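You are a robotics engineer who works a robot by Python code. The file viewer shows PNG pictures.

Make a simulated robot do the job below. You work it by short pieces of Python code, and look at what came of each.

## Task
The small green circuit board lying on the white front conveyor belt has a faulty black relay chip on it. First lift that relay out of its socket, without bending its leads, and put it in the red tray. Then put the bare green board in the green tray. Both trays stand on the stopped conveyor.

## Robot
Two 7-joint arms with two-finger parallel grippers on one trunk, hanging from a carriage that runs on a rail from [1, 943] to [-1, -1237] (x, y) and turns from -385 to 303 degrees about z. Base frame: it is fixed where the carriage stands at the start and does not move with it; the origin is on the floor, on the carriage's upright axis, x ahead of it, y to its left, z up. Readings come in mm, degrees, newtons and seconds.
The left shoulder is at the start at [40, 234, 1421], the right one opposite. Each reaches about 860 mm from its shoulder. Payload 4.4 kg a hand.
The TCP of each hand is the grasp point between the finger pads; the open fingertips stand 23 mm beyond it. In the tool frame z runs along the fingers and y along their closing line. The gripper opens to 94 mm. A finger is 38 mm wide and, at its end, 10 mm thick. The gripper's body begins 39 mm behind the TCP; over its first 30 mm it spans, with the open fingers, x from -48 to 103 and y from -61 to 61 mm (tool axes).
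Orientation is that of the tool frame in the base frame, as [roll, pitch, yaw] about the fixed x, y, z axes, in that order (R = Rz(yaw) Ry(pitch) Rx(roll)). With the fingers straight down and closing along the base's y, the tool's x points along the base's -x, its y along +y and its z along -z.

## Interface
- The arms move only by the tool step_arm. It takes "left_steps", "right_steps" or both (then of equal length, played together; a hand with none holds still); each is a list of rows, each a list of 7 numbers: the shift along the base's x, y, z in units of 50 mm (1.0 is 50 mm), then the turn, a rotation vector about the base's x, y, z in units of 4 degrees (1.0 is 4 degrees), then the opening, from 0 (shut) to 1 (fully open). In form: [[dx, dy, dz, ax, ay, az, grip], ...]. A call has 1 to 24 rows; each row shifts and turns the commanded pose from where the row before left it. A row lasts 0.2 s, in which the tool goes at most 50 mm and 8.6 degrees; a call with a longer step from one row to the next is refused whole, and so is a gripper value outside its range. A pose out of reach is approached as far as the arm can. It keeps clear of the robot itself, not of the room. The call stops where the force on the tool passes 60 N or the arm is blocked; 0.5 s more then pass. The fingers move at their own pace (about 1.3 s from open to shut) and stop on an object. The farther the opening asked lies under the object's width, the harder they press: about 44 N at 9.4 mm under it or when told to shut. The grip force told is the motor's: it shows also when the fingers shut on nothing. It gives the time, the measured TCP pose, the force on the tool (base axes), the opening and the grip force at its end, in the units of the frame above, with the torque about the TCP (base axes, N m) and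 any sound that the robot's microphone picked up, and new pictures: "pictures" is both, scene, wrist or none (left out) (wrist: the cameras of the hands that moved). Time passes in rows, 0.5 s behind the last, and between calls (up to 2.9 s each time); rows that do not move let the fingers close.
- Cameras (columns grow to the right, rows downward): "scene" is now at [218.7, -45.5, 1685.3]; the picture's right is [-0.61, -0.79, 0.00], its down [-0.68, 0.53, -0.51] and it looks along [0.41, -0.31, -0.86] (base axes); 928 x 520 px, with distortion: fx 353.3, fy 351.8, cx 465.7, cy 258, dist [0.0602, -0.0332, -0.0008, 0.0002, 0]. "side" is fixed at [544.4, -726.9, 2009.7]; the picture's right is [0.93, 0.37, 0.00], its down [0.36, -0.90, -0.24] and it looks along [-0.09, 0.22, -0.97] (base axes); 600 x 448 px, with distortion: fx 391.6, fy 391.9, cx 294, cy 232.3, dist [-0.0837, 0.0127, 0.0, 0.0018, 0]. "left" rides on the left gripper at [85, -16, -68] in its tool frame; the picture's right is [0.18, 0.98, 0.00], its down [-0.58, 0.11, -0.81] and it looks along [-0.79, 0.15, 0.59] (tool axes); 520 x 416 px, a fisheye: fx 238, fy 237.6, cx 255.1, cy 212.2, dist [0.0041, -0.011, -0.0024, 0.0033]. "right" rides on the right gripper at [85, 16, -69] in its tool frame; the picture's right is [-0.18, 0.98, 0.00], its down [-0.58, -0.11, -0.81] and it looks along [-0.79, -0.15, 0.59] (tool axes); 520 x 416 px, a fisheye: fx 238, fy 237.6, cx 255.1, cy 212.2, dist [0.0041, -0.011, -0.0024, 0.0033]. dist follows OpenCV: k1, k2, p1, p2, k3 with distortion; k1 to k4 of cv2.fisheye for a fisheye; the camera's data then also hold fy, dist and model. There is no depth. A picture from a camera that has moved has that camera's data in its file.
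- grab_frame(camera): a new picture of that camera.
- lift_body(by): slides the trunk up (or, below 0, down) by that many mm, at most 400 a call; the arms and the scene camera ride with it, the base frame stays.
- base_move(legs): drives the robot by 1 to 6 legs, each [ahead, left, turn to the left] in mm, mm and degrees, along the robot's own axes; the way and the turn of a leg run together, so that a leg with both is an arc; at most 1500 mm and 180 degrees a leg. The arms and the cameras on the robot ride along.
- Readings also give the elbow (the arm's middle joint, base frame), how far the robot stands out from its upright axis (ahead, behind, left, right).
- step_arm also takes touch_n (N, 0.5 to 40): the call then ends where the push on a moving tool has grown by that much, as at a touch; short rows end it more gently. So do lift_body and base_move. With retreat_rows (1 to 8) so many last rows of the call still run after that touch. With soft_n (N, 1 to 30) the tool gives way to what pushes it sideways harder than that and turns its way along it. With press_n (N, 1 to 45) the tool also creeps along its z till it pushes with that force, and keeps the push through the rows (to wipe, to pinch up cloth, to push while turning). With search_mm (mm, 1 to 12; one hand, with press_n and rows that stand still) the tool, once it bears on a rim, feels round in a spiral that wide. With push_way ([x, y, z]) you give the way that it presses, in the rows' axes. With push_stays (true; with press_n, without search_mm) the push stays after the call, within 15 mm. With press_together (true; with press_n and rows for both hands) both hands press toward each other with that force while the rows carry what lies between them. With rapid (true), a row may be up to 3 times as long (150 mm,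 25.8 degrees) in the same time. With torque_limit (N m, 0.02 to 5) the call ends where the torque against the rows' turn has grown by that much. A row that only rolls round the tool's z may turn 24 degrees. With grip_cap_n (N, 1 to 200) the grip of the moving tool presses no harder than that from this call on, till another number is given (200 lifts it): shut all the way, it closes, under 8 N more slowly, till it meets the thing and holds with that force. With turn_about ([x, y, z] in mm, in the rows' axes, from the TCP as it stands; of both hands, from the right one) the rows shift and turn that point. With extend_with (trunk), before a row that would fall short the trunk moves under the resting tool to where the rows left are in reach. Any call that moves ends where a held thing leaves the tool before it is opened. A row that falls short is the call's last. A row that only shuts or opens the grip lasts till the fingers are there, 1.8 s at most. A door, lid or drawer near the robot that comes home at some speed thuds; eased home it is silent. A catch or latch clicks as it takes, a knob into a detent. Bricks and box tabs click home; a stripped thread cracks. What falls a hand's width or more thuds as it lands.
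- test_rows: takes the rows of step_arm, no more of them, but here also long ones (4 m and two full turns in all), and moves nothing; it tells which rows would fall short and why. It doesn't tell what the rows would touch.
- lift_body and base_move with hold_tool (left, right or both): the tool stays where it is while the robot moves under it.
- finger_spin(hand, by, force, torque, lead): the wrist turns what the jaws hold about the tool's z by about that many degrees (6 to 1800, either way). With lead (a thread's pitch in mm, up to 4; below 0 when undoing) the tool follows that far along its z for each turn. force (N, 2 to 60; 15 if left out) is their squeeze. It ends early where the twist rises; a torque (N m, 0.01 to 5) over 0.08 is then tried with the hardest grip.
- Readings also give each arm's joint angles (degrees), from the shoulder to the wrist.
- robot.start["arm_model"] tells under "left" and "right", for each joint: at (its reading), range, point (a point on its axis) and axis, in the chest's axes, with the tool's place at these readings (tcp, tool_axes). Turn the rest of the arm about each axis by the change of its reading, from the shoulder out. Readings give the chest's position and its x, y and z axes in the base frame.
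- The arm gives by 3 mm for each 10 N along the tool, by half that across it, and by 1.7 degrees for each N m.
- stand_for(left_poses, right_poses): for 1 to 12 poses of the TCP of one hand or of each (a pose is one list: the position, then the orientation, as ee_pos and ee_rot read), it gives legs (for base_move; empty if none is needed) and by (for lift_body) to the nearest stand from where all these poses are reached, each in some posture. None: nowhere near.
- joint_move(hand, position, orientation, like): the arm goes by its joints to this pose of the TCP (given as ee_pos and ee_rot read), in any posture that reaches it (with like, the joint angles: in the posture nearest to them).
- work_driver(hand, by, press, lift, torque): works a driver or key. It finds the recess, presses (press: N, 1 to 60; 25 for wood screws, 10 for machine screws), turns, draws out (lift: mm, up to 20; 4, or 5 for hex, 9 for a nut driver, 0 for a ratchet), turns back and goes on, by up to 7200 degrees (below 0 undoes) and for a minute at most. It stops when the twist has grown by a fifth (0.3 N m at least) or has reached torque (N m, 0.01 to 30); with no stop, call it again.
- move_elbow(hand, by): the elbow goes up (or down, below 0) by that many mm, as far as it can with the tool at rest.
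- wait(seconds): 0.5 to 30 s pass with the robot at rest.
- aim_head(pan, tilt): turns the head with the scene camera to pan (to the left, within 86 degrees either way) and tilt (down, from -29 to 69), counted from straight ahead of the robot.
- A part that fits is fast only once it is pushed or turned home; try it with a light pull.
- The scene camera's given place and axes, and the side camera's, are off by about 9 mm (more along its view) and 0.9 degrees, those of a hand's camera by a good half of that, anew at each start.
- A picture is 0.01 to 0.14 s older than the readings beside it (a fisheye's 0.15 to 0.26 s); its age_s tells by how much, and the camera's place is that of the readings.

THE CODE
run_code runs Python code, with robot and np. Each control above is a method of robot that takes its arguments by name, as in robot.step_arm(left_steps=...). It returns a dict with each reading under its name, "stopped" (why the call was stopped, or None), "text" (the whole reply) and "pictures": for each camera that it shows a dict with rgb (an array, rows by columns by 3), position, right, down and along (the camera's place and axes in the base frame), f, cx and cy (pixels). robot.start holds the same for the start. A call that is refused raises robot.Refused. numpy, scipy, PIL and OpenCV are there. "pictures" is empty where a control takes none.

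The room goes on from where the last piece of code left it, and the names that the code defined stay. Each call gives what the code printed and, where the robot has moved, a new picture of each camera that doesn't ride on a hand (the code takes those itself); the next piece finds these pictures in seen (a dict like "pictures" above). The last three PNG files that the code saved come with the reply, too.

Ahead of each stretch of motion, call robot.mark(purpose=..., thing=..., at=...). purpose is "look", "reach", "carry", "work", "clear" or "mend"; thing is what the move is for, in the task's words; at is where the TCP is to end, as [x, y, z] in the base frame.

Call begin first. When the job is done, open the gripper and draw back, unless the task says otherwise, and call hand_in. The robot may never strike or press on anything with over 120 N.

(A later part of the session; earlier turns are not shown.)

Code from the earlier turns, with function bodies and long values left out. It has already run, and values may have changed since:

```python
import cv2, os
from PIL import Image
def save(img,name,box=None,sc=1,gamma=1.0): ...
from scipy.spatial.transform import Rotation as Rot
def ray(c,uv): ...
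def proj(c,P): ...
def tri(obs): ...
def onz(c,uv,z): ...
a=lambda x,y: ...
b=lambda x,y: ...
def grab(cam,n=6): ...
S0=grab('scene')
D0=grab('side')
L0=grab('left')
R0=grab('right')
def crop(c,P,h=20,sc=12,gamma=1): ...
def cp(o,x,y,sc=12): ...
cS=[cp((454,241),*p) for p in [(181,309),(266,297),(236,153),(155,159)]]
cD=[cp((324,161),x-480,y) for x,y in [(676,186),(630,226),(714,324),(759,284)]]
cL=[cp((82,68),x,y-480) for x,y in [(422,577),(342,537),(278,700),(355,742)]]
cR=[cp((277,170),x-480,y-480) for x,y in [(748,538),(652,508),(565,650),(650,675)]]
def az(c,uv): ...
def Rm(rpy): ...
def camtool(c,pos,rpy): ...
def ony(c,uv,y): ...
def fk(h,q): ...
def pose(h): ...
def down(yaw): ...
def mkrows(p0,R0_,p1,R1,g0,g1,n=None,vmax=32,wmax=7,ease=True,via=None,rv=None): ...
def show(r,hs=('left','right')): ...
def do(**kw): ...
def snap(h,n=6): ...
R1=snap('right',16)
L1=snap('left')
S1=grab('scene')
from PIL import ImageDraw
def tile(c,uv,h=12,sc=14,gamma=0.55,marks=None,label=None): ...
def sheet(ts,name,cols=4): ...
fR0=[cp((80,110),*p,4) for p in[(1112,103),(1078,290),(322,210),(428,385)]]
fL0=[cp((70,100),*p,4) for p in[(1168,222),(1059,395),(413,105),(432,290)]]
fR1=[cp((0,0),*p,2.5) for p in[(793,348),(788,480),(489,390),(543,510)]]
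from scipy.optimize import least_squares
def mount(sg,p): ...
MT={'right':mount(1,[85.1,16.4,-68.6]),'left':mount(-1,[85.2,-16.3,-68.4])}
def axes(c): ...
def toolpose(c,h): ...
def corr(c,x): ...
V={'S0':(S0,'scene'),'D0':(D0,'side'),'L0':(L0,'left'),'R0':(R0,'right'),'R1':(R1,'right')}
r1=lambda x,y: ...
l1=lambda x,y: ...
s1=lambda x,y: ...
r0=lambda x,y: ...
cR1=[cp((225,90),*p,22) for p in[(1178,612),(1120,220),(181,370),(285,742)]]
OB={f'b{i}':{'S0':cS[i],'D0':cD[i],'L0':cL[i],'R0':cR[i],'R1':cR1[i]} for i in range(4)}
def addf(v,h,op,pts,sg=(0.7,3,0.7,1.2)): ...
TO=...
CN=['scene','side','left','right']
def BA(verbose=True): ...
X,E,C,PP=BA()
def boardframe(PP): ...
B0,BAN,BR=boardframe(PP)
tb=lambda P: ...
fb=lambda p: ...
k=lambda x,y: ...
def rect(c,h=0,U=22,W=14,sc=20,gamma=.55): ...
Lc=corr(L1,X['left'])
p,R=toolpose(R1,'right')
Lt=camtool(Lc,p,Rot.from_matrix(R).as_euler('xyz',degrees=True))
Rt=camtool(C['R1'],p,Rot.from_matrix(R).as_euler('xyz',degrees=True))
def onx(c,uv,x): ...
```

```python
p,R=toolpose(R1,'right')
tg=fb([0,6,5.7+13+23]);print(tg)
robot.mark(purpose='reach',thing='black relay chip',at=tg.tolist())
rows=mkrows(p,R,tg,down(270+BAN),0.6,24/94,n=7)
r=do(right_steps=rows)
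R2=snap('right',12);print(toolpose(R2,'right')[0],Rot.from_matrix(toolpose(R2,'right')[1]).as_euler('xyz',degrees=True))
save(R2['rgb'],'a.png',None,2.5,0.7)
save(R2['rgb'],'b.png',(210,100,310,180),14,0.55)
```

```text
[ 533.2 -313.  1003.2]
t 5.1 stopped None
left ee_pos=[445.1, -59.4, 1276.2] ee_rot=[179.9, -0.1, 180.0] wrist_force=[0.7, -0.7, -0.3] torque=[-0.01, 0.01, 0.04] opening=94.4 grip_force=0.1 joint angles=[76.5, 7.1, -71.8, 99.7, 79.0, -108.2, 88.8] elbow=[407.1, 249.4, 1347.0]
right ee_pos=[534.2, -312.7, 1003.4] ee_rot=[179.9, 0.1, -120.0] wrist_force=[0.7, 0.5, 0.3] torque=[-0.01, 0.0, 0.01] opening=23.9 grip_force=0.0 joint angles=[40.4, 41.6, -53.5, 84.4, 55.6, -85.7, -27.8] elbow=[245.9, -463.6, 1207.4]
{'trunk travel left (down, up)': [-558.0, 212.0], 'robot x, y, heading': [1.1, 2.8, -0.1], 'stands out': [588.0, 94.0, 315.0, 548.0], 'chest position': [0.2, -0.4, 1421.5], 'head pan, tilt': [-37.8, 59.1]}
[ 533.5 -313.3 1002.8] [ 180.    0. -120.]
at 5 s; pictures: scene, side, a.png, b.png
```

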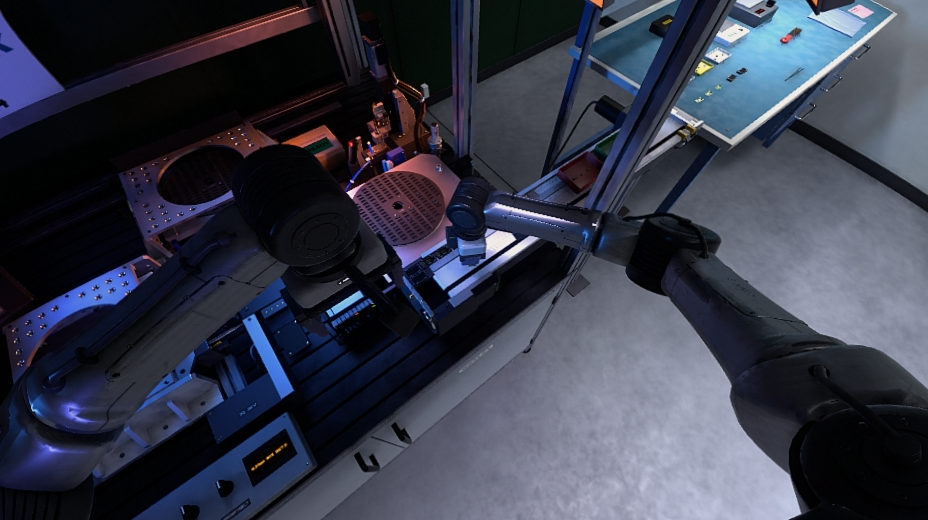

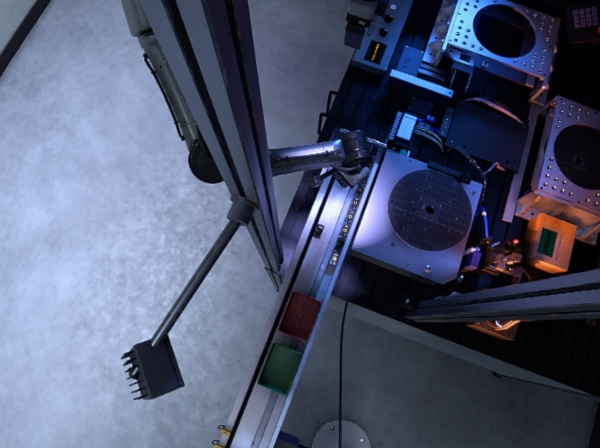

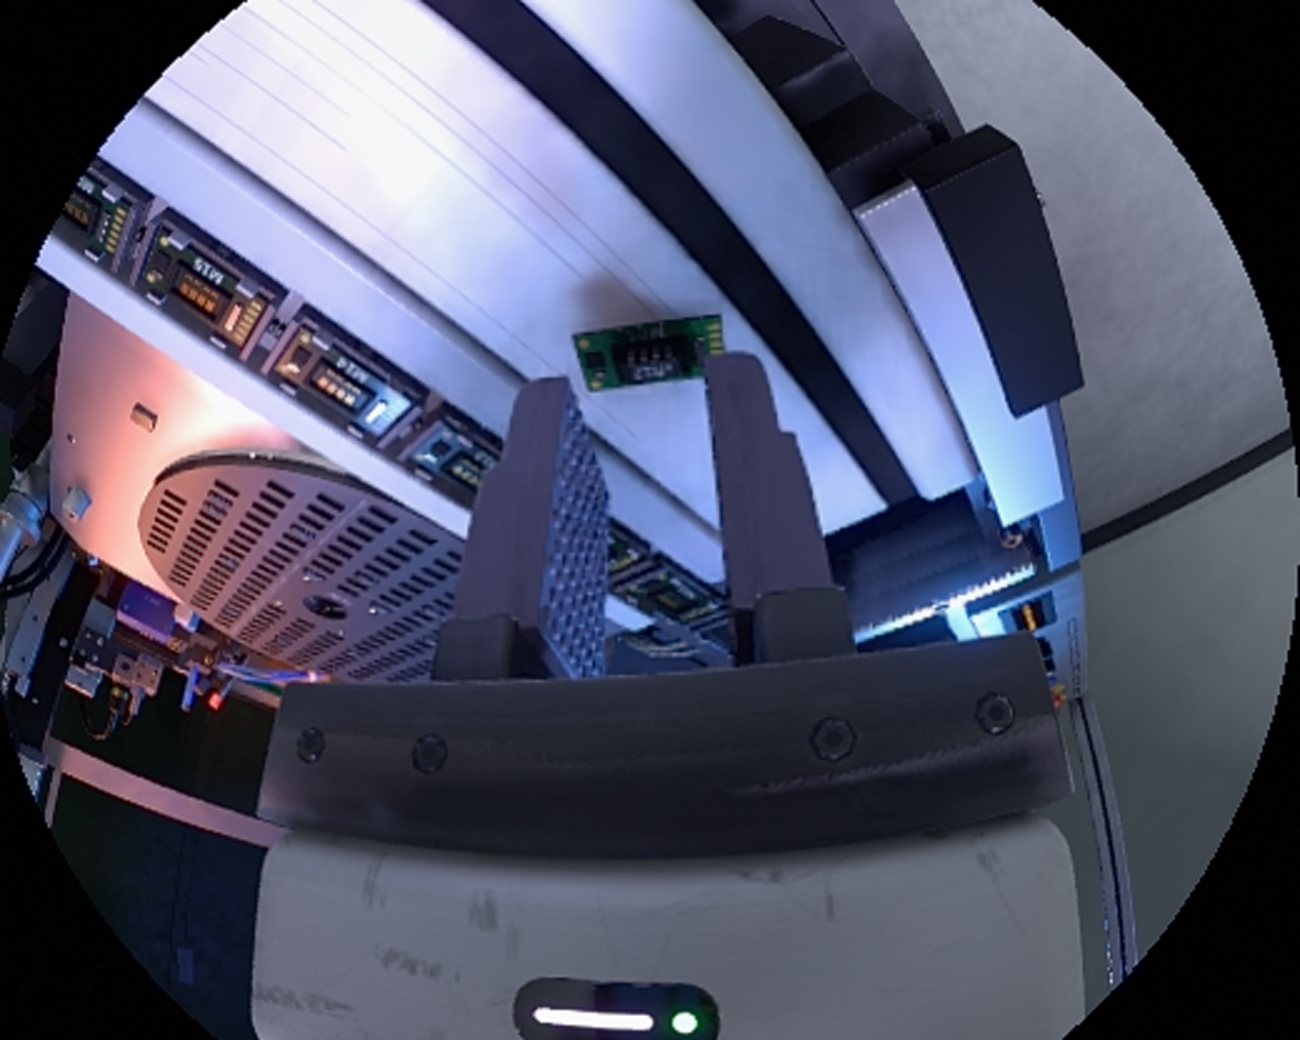

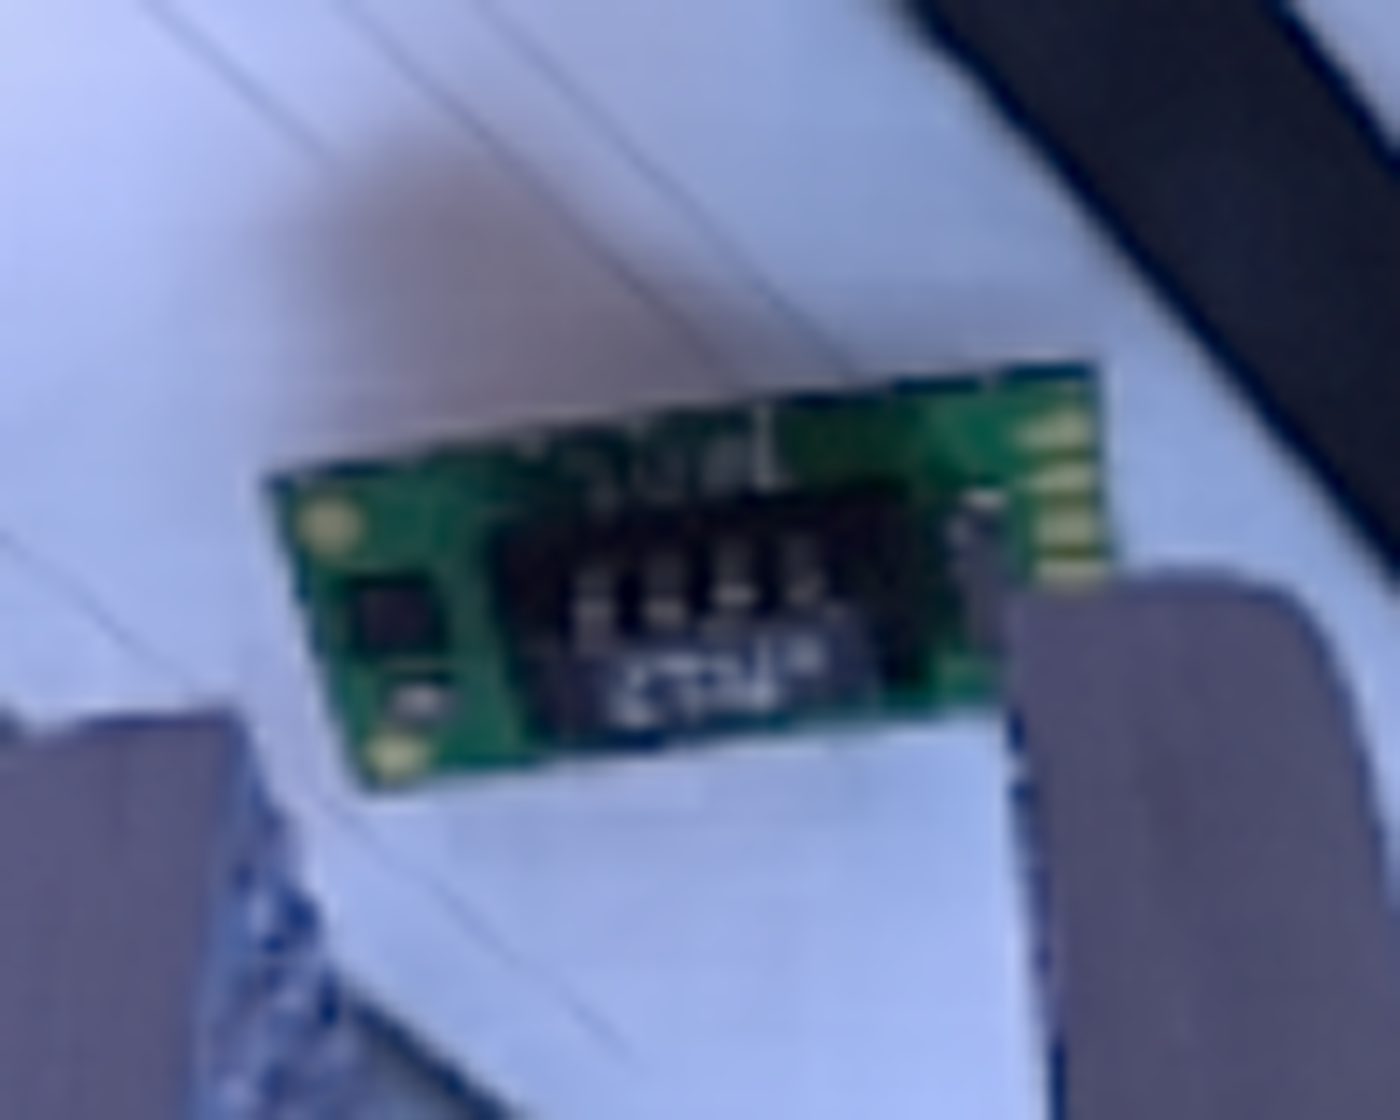

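```python
V['R2']=(R2,'right');k2=lambda x,y:cp((210,100),x,y,14)
# b1,b2 as seen from -v side are the lower edge corners; use gold dots as exact points
OB['dot1']={'R1':k(254,416),'R2':k2(331,523)}
OB['dot2']={'R1':k(334,692),'R2':k2(397,753)}
OB['b1']['R2']=k2(1098,375);OB['b2']['R2']=k2(263,490);OB['b3']['R2']=k2(362,800)
OB['disk']['R2']=r1(325,606);OB['bolt1']['R2']=r1(144,415);OB['bolt2']['R2']=r1(76,500)
OB['br1']['R2']=r1(1064,498);OB['br2']['R2']=r1(1005,527);OB['bb1']['R2']=r1(1016,418);OB['br3']['R2']=r1(860,214)
TO+=[('R2',('R2','right'),np.array([19,11.95,23.]),k2(1005,592),.7),('R2',('R2','right'),np.array([19,-11.95,23.]),k2(238,706),.7),('R2',('R2','right'),np.array([-19,-11.95,23.]),r1(611,497),1.2)]
X,E,C,PP=BA(False)
B0,BAN,BR=boardframe(PP);print(B0,BAN)
print('socket near edge',tb(onz(C['R2'],[k2(487,524),k2(908,474)],B0[2])))
for h in (5,6,7):
    print(h,tb(onz(C['R2'],[k2(532,660),k2(868,615),k2(884,708),k2(552,745)],B0[2]+h))[:,:2].ravel())
for h in (2,3,4,5):
    print('lead',h,tb(onz(C['R2'],[k2(592,560),k2(802,535),k2(594,608),k2(808,585),k2(600,648)],B0[2]+h))[:,:2].ravel())
sheet([rect(C['R1']),rect(C['R2']),rect(C['R1'],6,gamma=.4),rect(C['R2'],6,gamma=.4)],'a.png',2)
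A=R2['rgb'][125:160,238:284];A=((A-3)/55).clip(0,1)**.7*255
Image.fromarray(cv2.resize(A.astype(np.uint8),None,fx=28,fy=28,interpolation=cv2.INTER_CUBIC)).save('b.png')
print({v:np.round(E[v],2).tolist() for v in E})
```

```text
scene [-1.02, 0.82, 13.23, -0.93, 0.91, -0.07] [4.3 4.  4.4 0.3 0.3 0.3]
side [-1.36, 3.34, -7.85, -0.87, 0.17, 0.52] [5.1 5.9 6.5 0.3 0.3 0.2]
left [-4.08, 2.32, 1.42, 0.15, -0.47, 0.02] [0.5 0.4 0.6 0.2 0.2 0.1]
right [-3.91, -3.93, 5.56, -0.15, 0.36, -0.37] [0.3 0.3 0.4 0.1 0.1 0.2]
b0 [ 520.2 -302.8  960.2] [0.6 0.6 1.1]
b1 [ 512.3 -316.6  960.2] [0.5 0.6 1. ]
b2 [ 539.9 -332.6  960.4] [0.6 0.5 1.1]
b3 [ 547.4 -319.1  961.1] [0.6 0.6 1. ]
disk [ 801.2 -284.9  915.9] [2.1 1.1 1.8]
bolt1 [ 731.5 -423.5  908.9] [1.8 0.9 1.8]
bolt2 [ 847.4 -453.4  913.7] [2.3 1.3 2. ]
br1 [ 456.4 -212.5  971.8] [0.5 0.7 0.7]
br2 [ 477.9 -212.4  972.3] [0.5 0.7 0.7]
bb1 [ 465.3 -264.6  976.3] [0.4 0.6 0.7]
br3 [ 476.7 -327.7  972.4] [0.4 0.6 0.9]
rail2 [ 608.3 -230.9  967.7] [0.9 0.9 1.1]
rail1 [ 495.9 -225.   960.9] [0.7 0.8 1.2]
red1 [ 591.2 -657.5  982.3] [1.8 2.2 3.6]
red2 [ 516.7 -656.7  978.2] [1.8 2.2 3.8]
red3 [ 592.5 -763.9  986.4] [2.1 2.9 4.4]
gr1 [ 591.5 -797.5  987.4] [2.2 3.1 4.7]
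dot1 [ 540.1 -328.8  958.4] [1.8 1.6 3.5]
dot2 [ 545.2 -319.2  959.9] [1.7 1.6 3.1]
[ 530.  -317.8  960.5] -30.31336365951528
socket near edge [[ 7.9 -4.7  0. ]
 [-8.3 -4.4  0. ]]
5 [ 6.6 -1.6 -6.2 -1.7 -6.2  2.9  6.6  2.6]
6 [ 6.4 -2.4 -6.2 -2.5 -6.2  2.1  6.5  1.8]
7 [ 6.3 -3.2 -6.2 -3.2 -6.3  1.3  6.3  1. ]
lead 2 [ 4.  -3.7 -4.  -3.6  4.3 -1.4 -3.9 -1.2  4.4  0.5]
lead 3 [ 3.8 -4.4 -4.1 -4.3  4.1 -2.2 -4.  -1.9  4.3 -0.2]
lead 4 [ 3.7 -5.2 -4.2 -5.1  4.  -2.9 -4.1 -2.7  4.1 -1. ]
lead 5 [ 3.5 -5.9 -4.2 -5.8  3.9 -3.7 -4.1 -3.4  4.  -1.8]
{'S0': [-0.0, 0.0, 0.01, -0.01, 0.01, -0.0], 'D0': [-0.0, 0.01, -0.01, -0.01, 0.0, 0.01], 'L0': [-0.07, 0.01, -0.01, 0.01, -0.02, -0.01], 'R0': [-0.05, -0.24, -0.05, 0.08, -0.02, -0.06], 'R1': [0.02, 0.02, 0.29, -0.02, 0.05, 0.02], 'R2': [-0.21, 0.28, -0.34, -0.05, -0.05, 0.01]}
at 5 s; pictures: a.png, b.png
```

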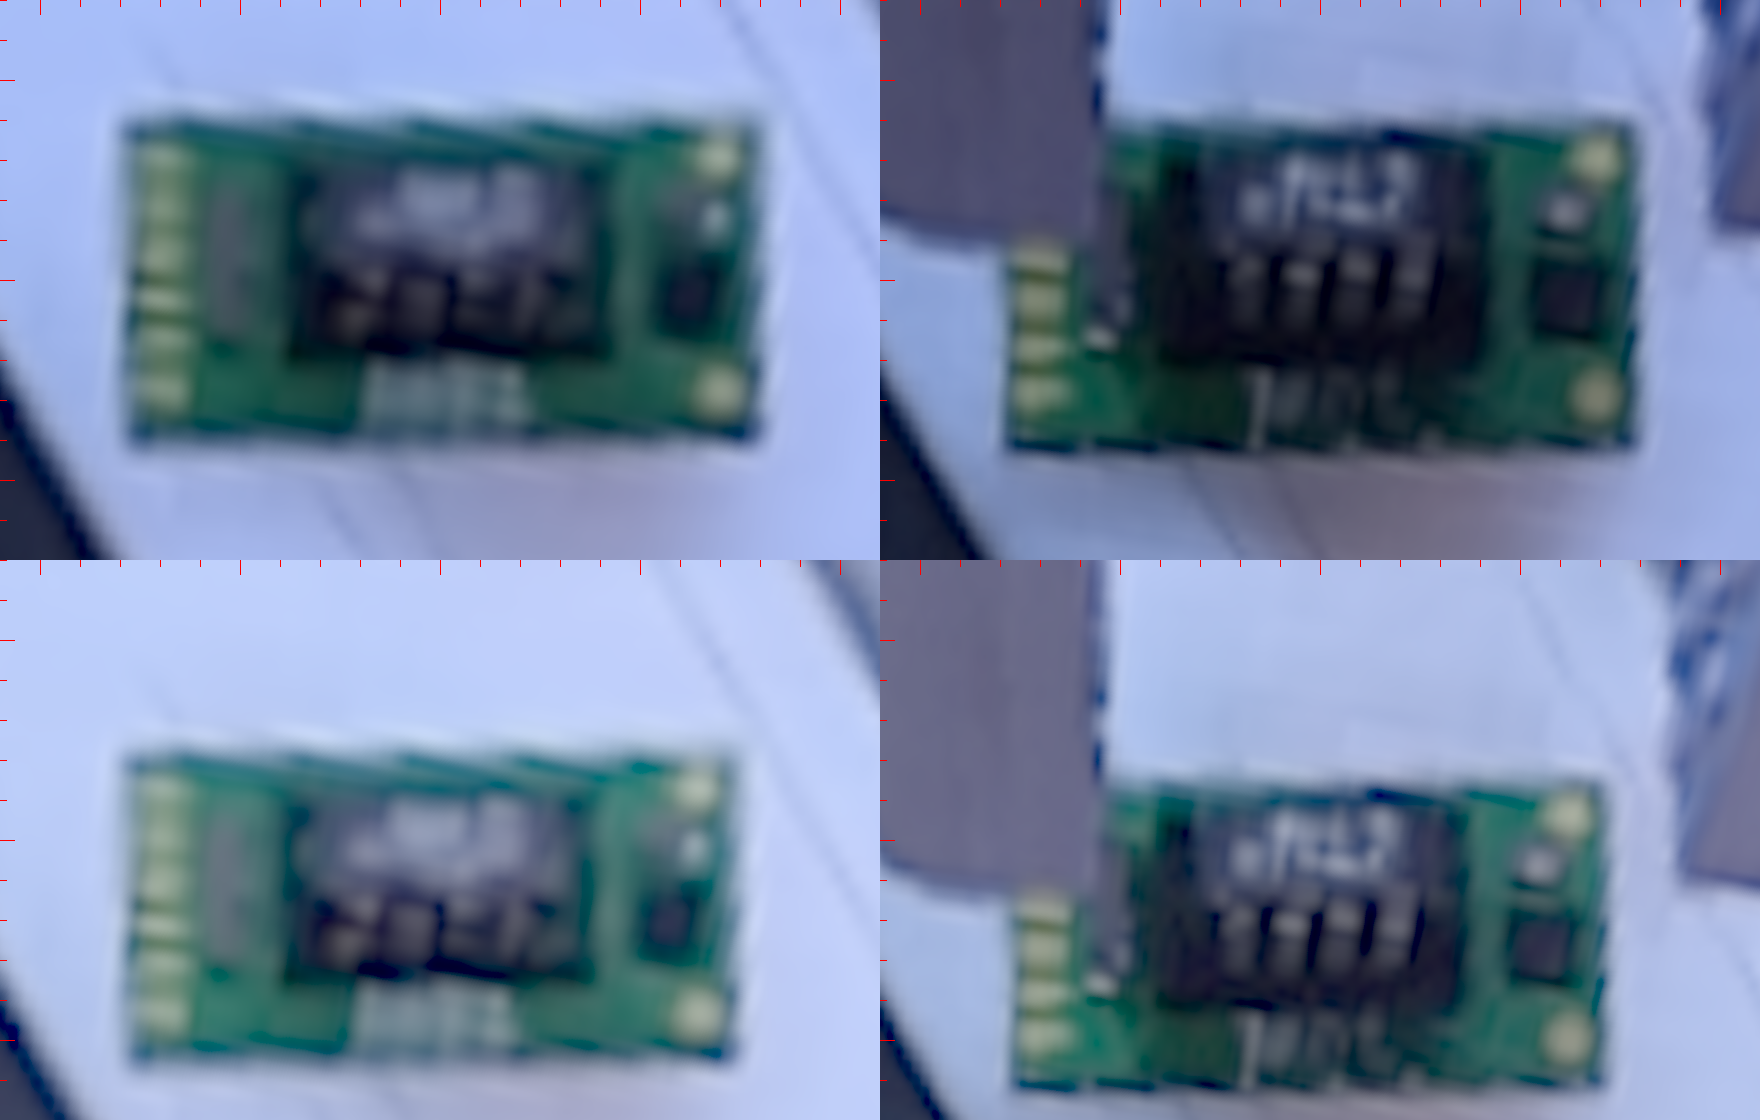

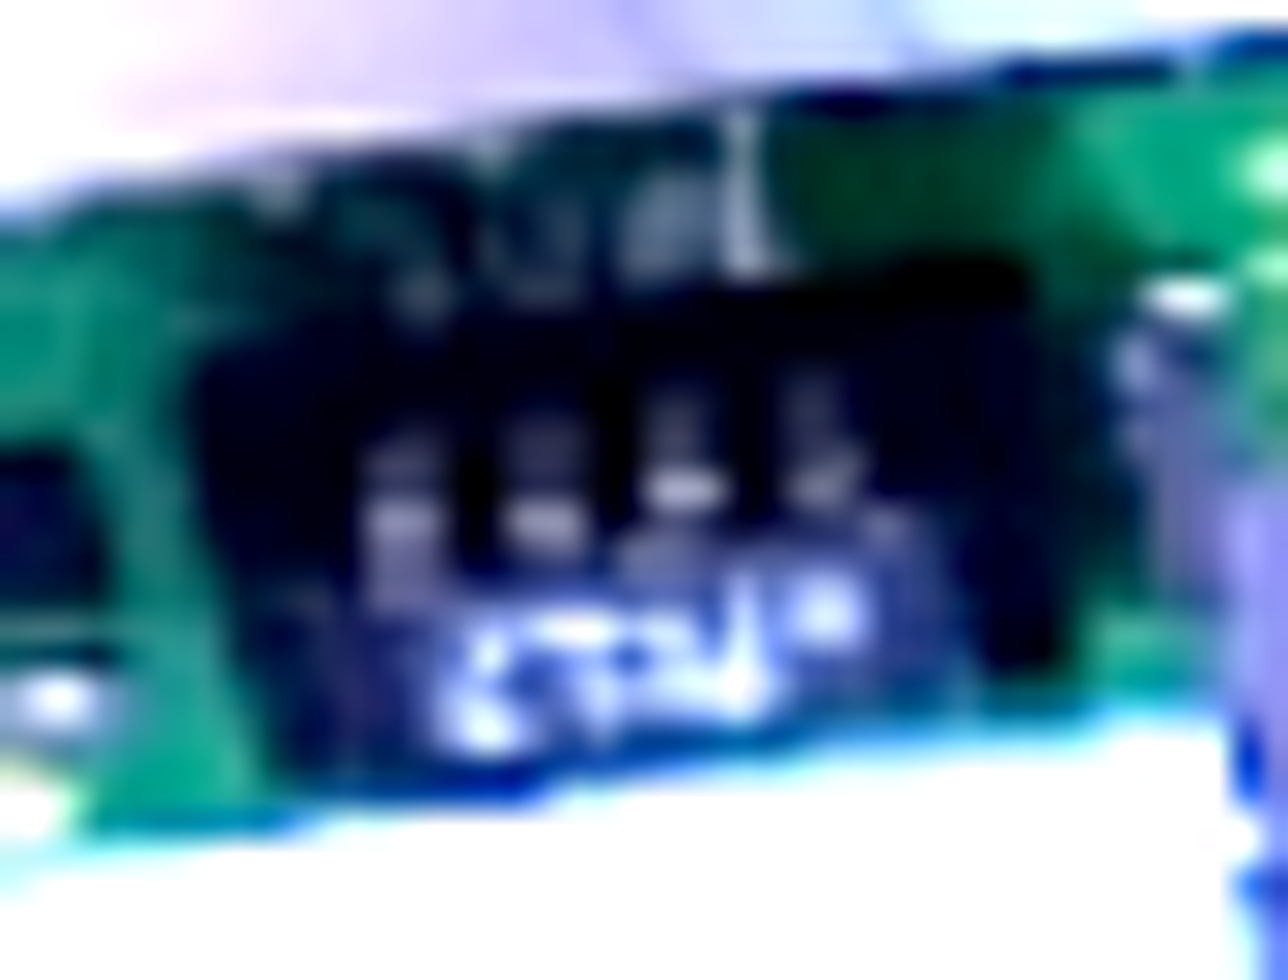

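```python
def rectw(c,z,x0,x1,y0,y1,sc=8,gamma=1.0):
    yy,xx=np.meshgrid(np.arange(y1,y0,-1/sc),np.arange(x1,x0,-1/sc))
    uv=proj(c,np.c_[xx.ravel(),yy.ravel(),np.full(xx.size,z)]).astype(np.float32)
    im=cv2.remap(c['rgb'].astype(np.float32),uv[:,0].reshape(xx.shape),uv[:,1].reshape(xx.shape),cv2.INTER_CUBIC)
    im=(255*(im.clip(0,255)/255)**gamma).astype(np.uint8)
    for t in range(int(np.ceil(x0/10))*10,int(x1),10):
        y=int((x1-t)*sc);cv2.line(im,(0,y),(10,y),(255,0,0),1);cv2.putText(im,str(t),(12,y+4),0,.4,(255,0,0))
    for t in range(int(np.ceil(y0/20))*20,int(y1),20):
        x=int((y1-t)*sc);cv2.line(im,(x,0),(x,10),(255,0,0),1);cv2.putText(im,str(t),(x-16,22),0,.4,(255,0,0))
    return im
sheet([rectw(C[v],959,485,600,-345,-205,4) for v in('R1','R2','R0','L0','S0','D0')],'a.png',3)
sheet([rectw(C[v],959,540,585,-400,-340,12) for v in('R1','R2','R0','L0')],'b.png',2)
print([C[v]['position'] for v in('R1','R2','R0','L0','S0','D0')])
```

```text
[array([ 471.8, -387.8, 1121.6]), array([ 481.3, -379.9, 1065.4]), array([ 210.3, -328.2, 1267. ]), array([ 362.9,  -79.7, 1346.5]), array([ 224.1,  -48.4, 1673.5]), array([ 545. , -732.2, 2016.5])]
at 5 s; pictures: a.png, b.png
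```

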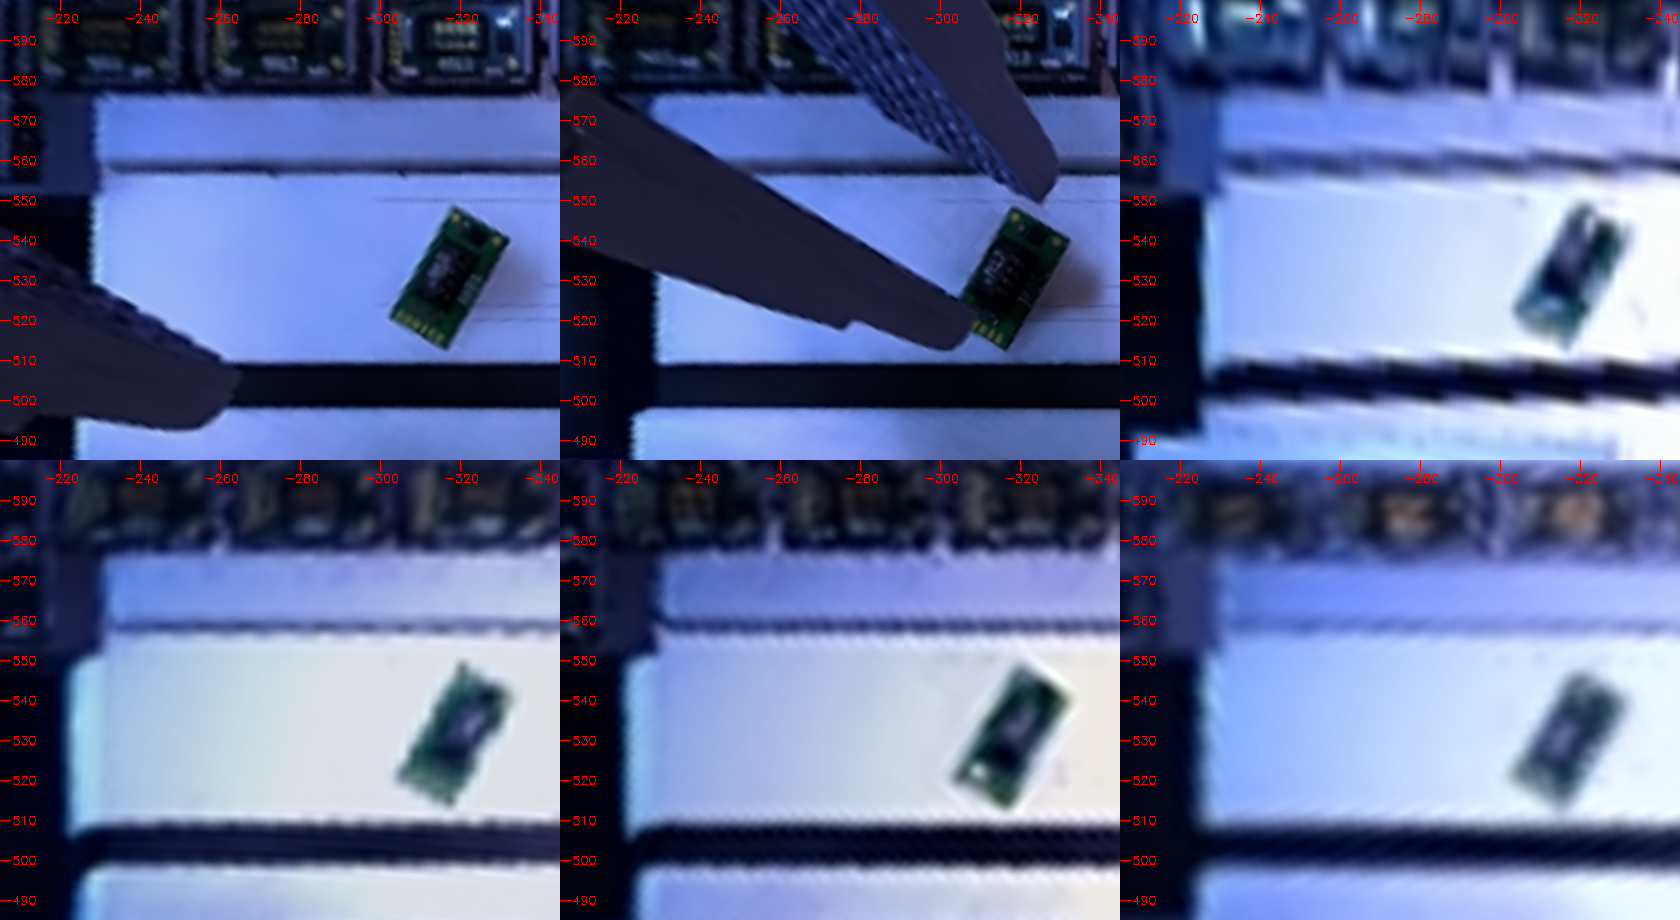

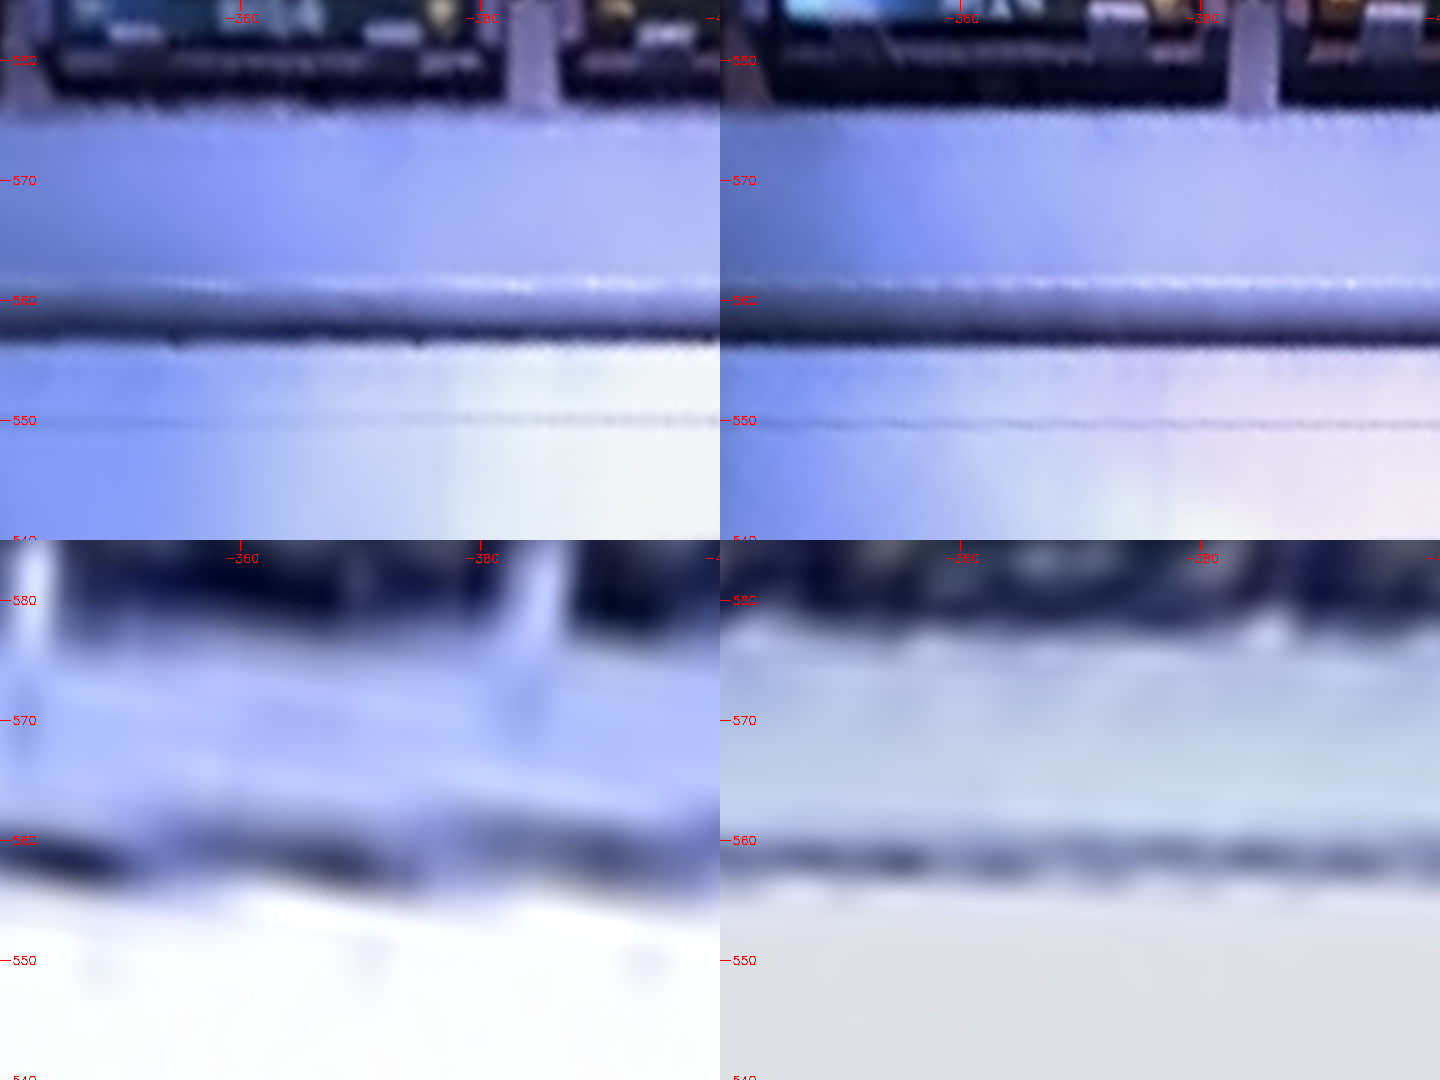

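```python
def truepose(v,h):
    c0=corr(V[v][0],X[h]);p,R=toolpose(V[v][0],h);D=axes(C[v])@axes(c0).T
    return C[v]['position']+D@(p-c0['position']),D@R
p,R=truepose('R2','right');print(p,tb(p),Rot.from_matrix(R).as_euler('xyz',degrees=True))
tg=fb([0.1,6,3.7+23]);print(tg,tg-p)
robot.mark(purpose='reach',thing='black relay chip',at=tg.tolist())
rows=mkrows(p,R,tg,down(270+BAN),24/94,20/94,n=6)
for q in rows:q[6]=20/94
r=do(right_steps=rows,touch_n=3,grip_cap_n=4)
R3=snap('right',12);print(toolpose(R3,'right')[0],Rot.from_matrix(toolpose(R3,'right')[1]).as_euler('xyz',degrees=True))
save(R3['rgb'],'a.png',None,2.5,0.7)
save(R3['rgb'],'b.png',(210,110,310,190),14,0.5)
```

```text
[ 533.7 -313.5 1003.3] [ 1.1  5.6 42.8] [ 180.     0.1 -120. ]
[ 533.1 -312.7  987.2] [ -0.6   0.8 -16.1]
t 7.0 stopped stopped in row 6 (right hand): the force on the tool changed by as much as was asked; the commanded pose now lies on the row's line, as far along as the tool got
left ee_pos=[445.2, -59.4, 1276.2] ee_rot=[179.9, -0.1, 180.0] wrist_force=[0.3, -0.4, -0.1] torque=[0.01, -0.04, -0.02] opening=94.4 grip_force=0.0 joint angles=[76.5, 7.1, -71.8, 99.7, 79.0, -108.2, 88.8] elbow=[407.1, 249.4, 1347.0]
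right ee_pos=[533.7, -311.9, 989.2] ee_rot=[180.0, 0.1, -120.0] wrist_force=[-0.3, 0.1, 1.2] torque=[0.01, 0.03, 0.05] opening=19.7 grip_force=0.1 joint angles=[39.7, 40.8, -53.9, 82.8, 54.8, -84.1, -28.2] elbow=[247.0, -461.3, 1202.1]
{'trunk travel left (down, up)': [-558.0, 212.0], 'robot x, y, heading': [1.1, 2.8, -0.1], 'stands out': [588.0, 94.0, 315.0, 543.0], 'chest position': [0.3, -0.4, 1421.5], 'head pan, tilt': [-37.8, 59.1], 'stopped in row 6 (right hand)': "the force on the tool changed by as much as was asked; the commanded pose now lies on the row's line, as far along as the tool got"}
[ 533.5 -311.6  988.4] [-180.     0.1 -119.9]
at 7 s; pictures: scene, side, a.png, b.png
```

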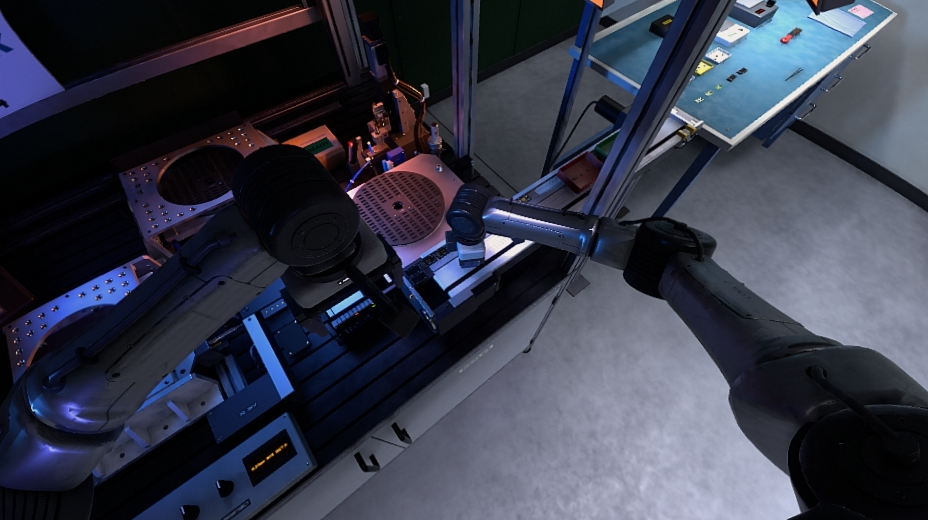

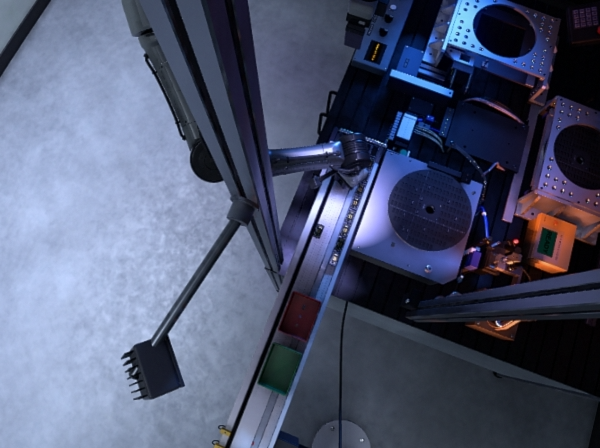

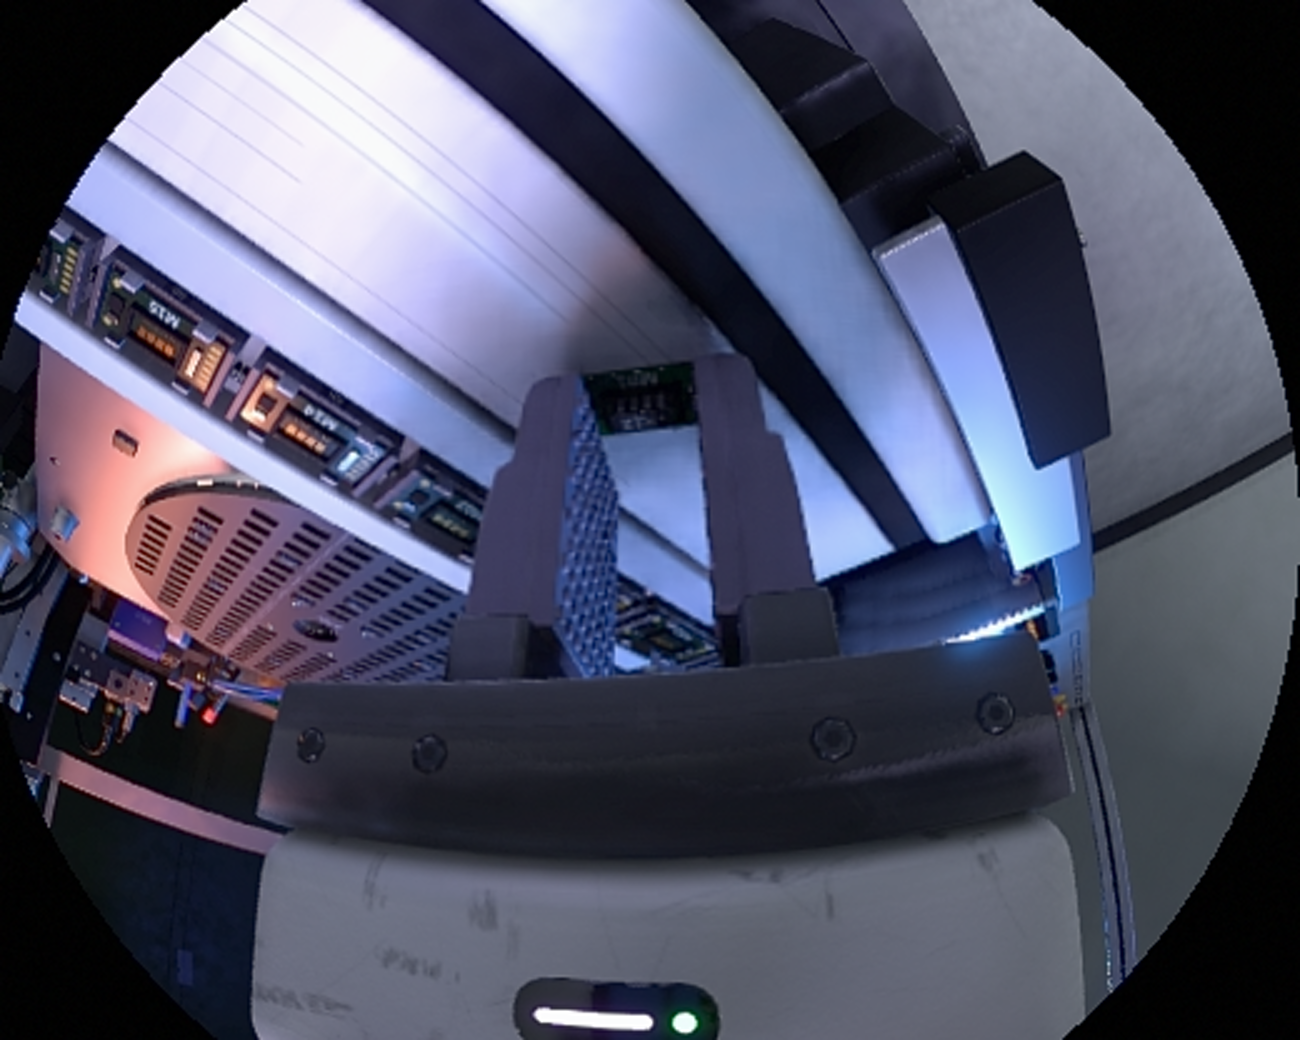

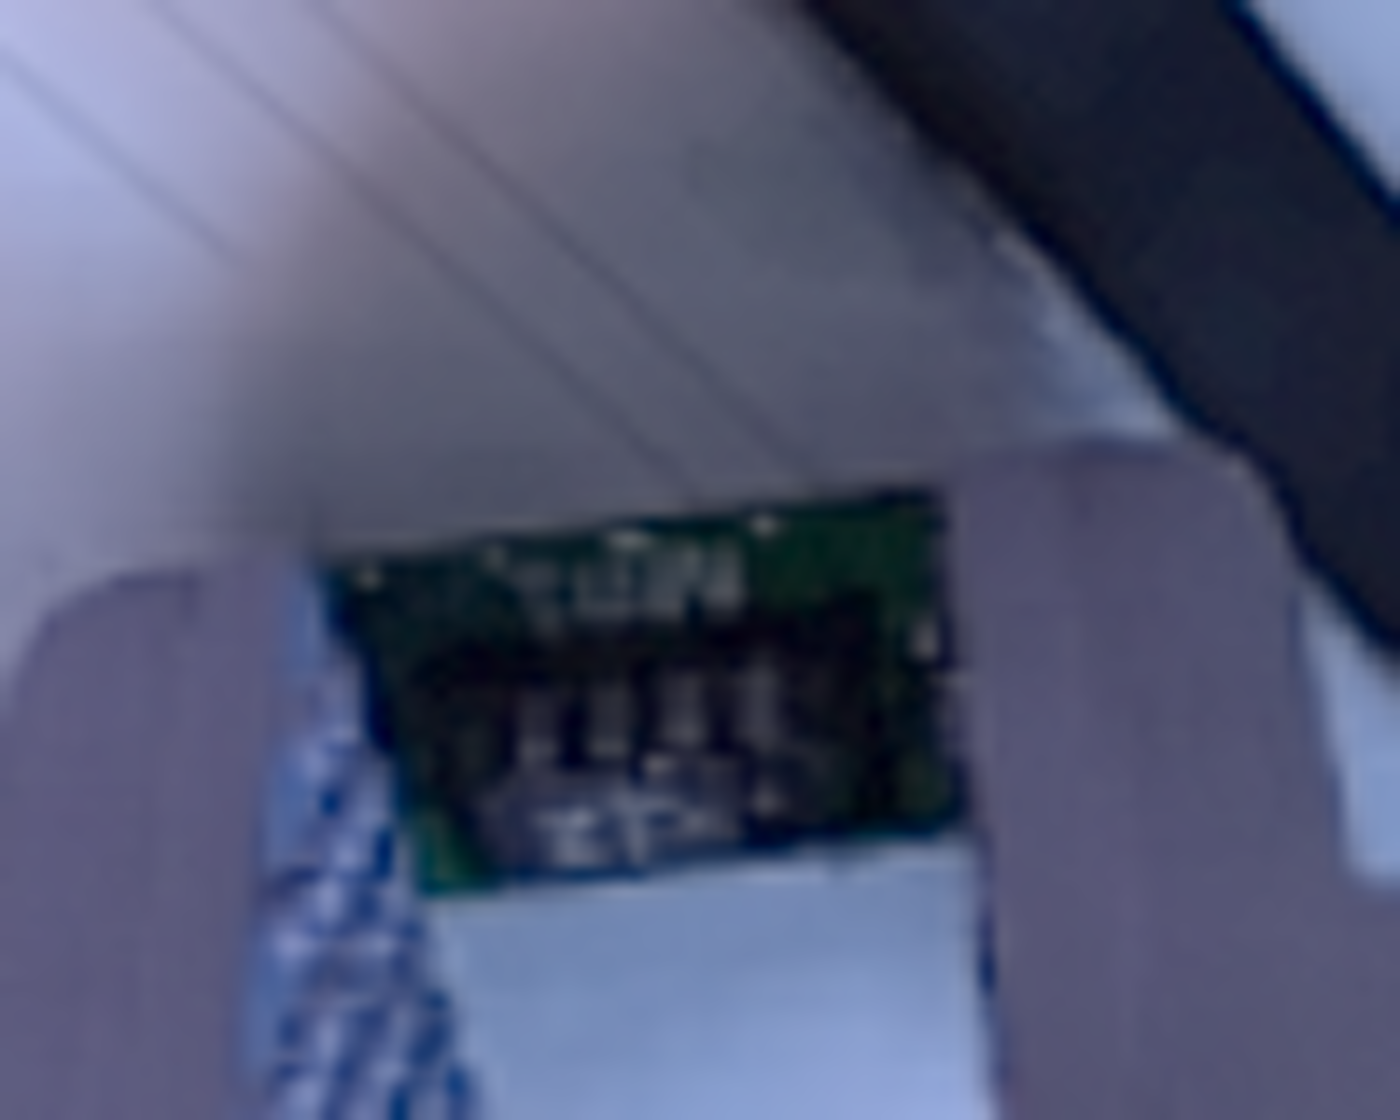

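```python
V['R3']=(R3,'right');C['R3']=corr(R3,X['right'])
def rimg(c,z,x0,x1,y0,y1,sc):
    yy,xx=np.meshgrid(np.arange(y1,y0,-1/sc),np.arange(x1,x0,-1/sc))
    uv=proj(c,np.c_[xx.ravel(),yy.ravel(),np.full(xx.size,z)]).astype(np.float32)
    return cv2.remap(c['rgb'].astype(np.float32),uv[:,0].reshape(xx.shape),uv[:,1].reshape(xx.shape),cv2.INTER_CUBIC)
box=(430,630,-480,-190);sc=3
I={v:(255*(rimg(C[v],962,*box,sc).clip(0,255)/255)**.55).astype(np.uint8) for v in('R0','R1','R2','R3')}
sheet([I[v] for v in I],'a.png',2)
sheet([rect(C['R2']),rect(C['R3'],gamma=.4)],'b.png',2)
L3=snap('left');save(L3['rgb'],'c.png',(40,40,160,140),10,0.55)
```

```text
at 7 s; pictures: a.png, b.png, c.png
```

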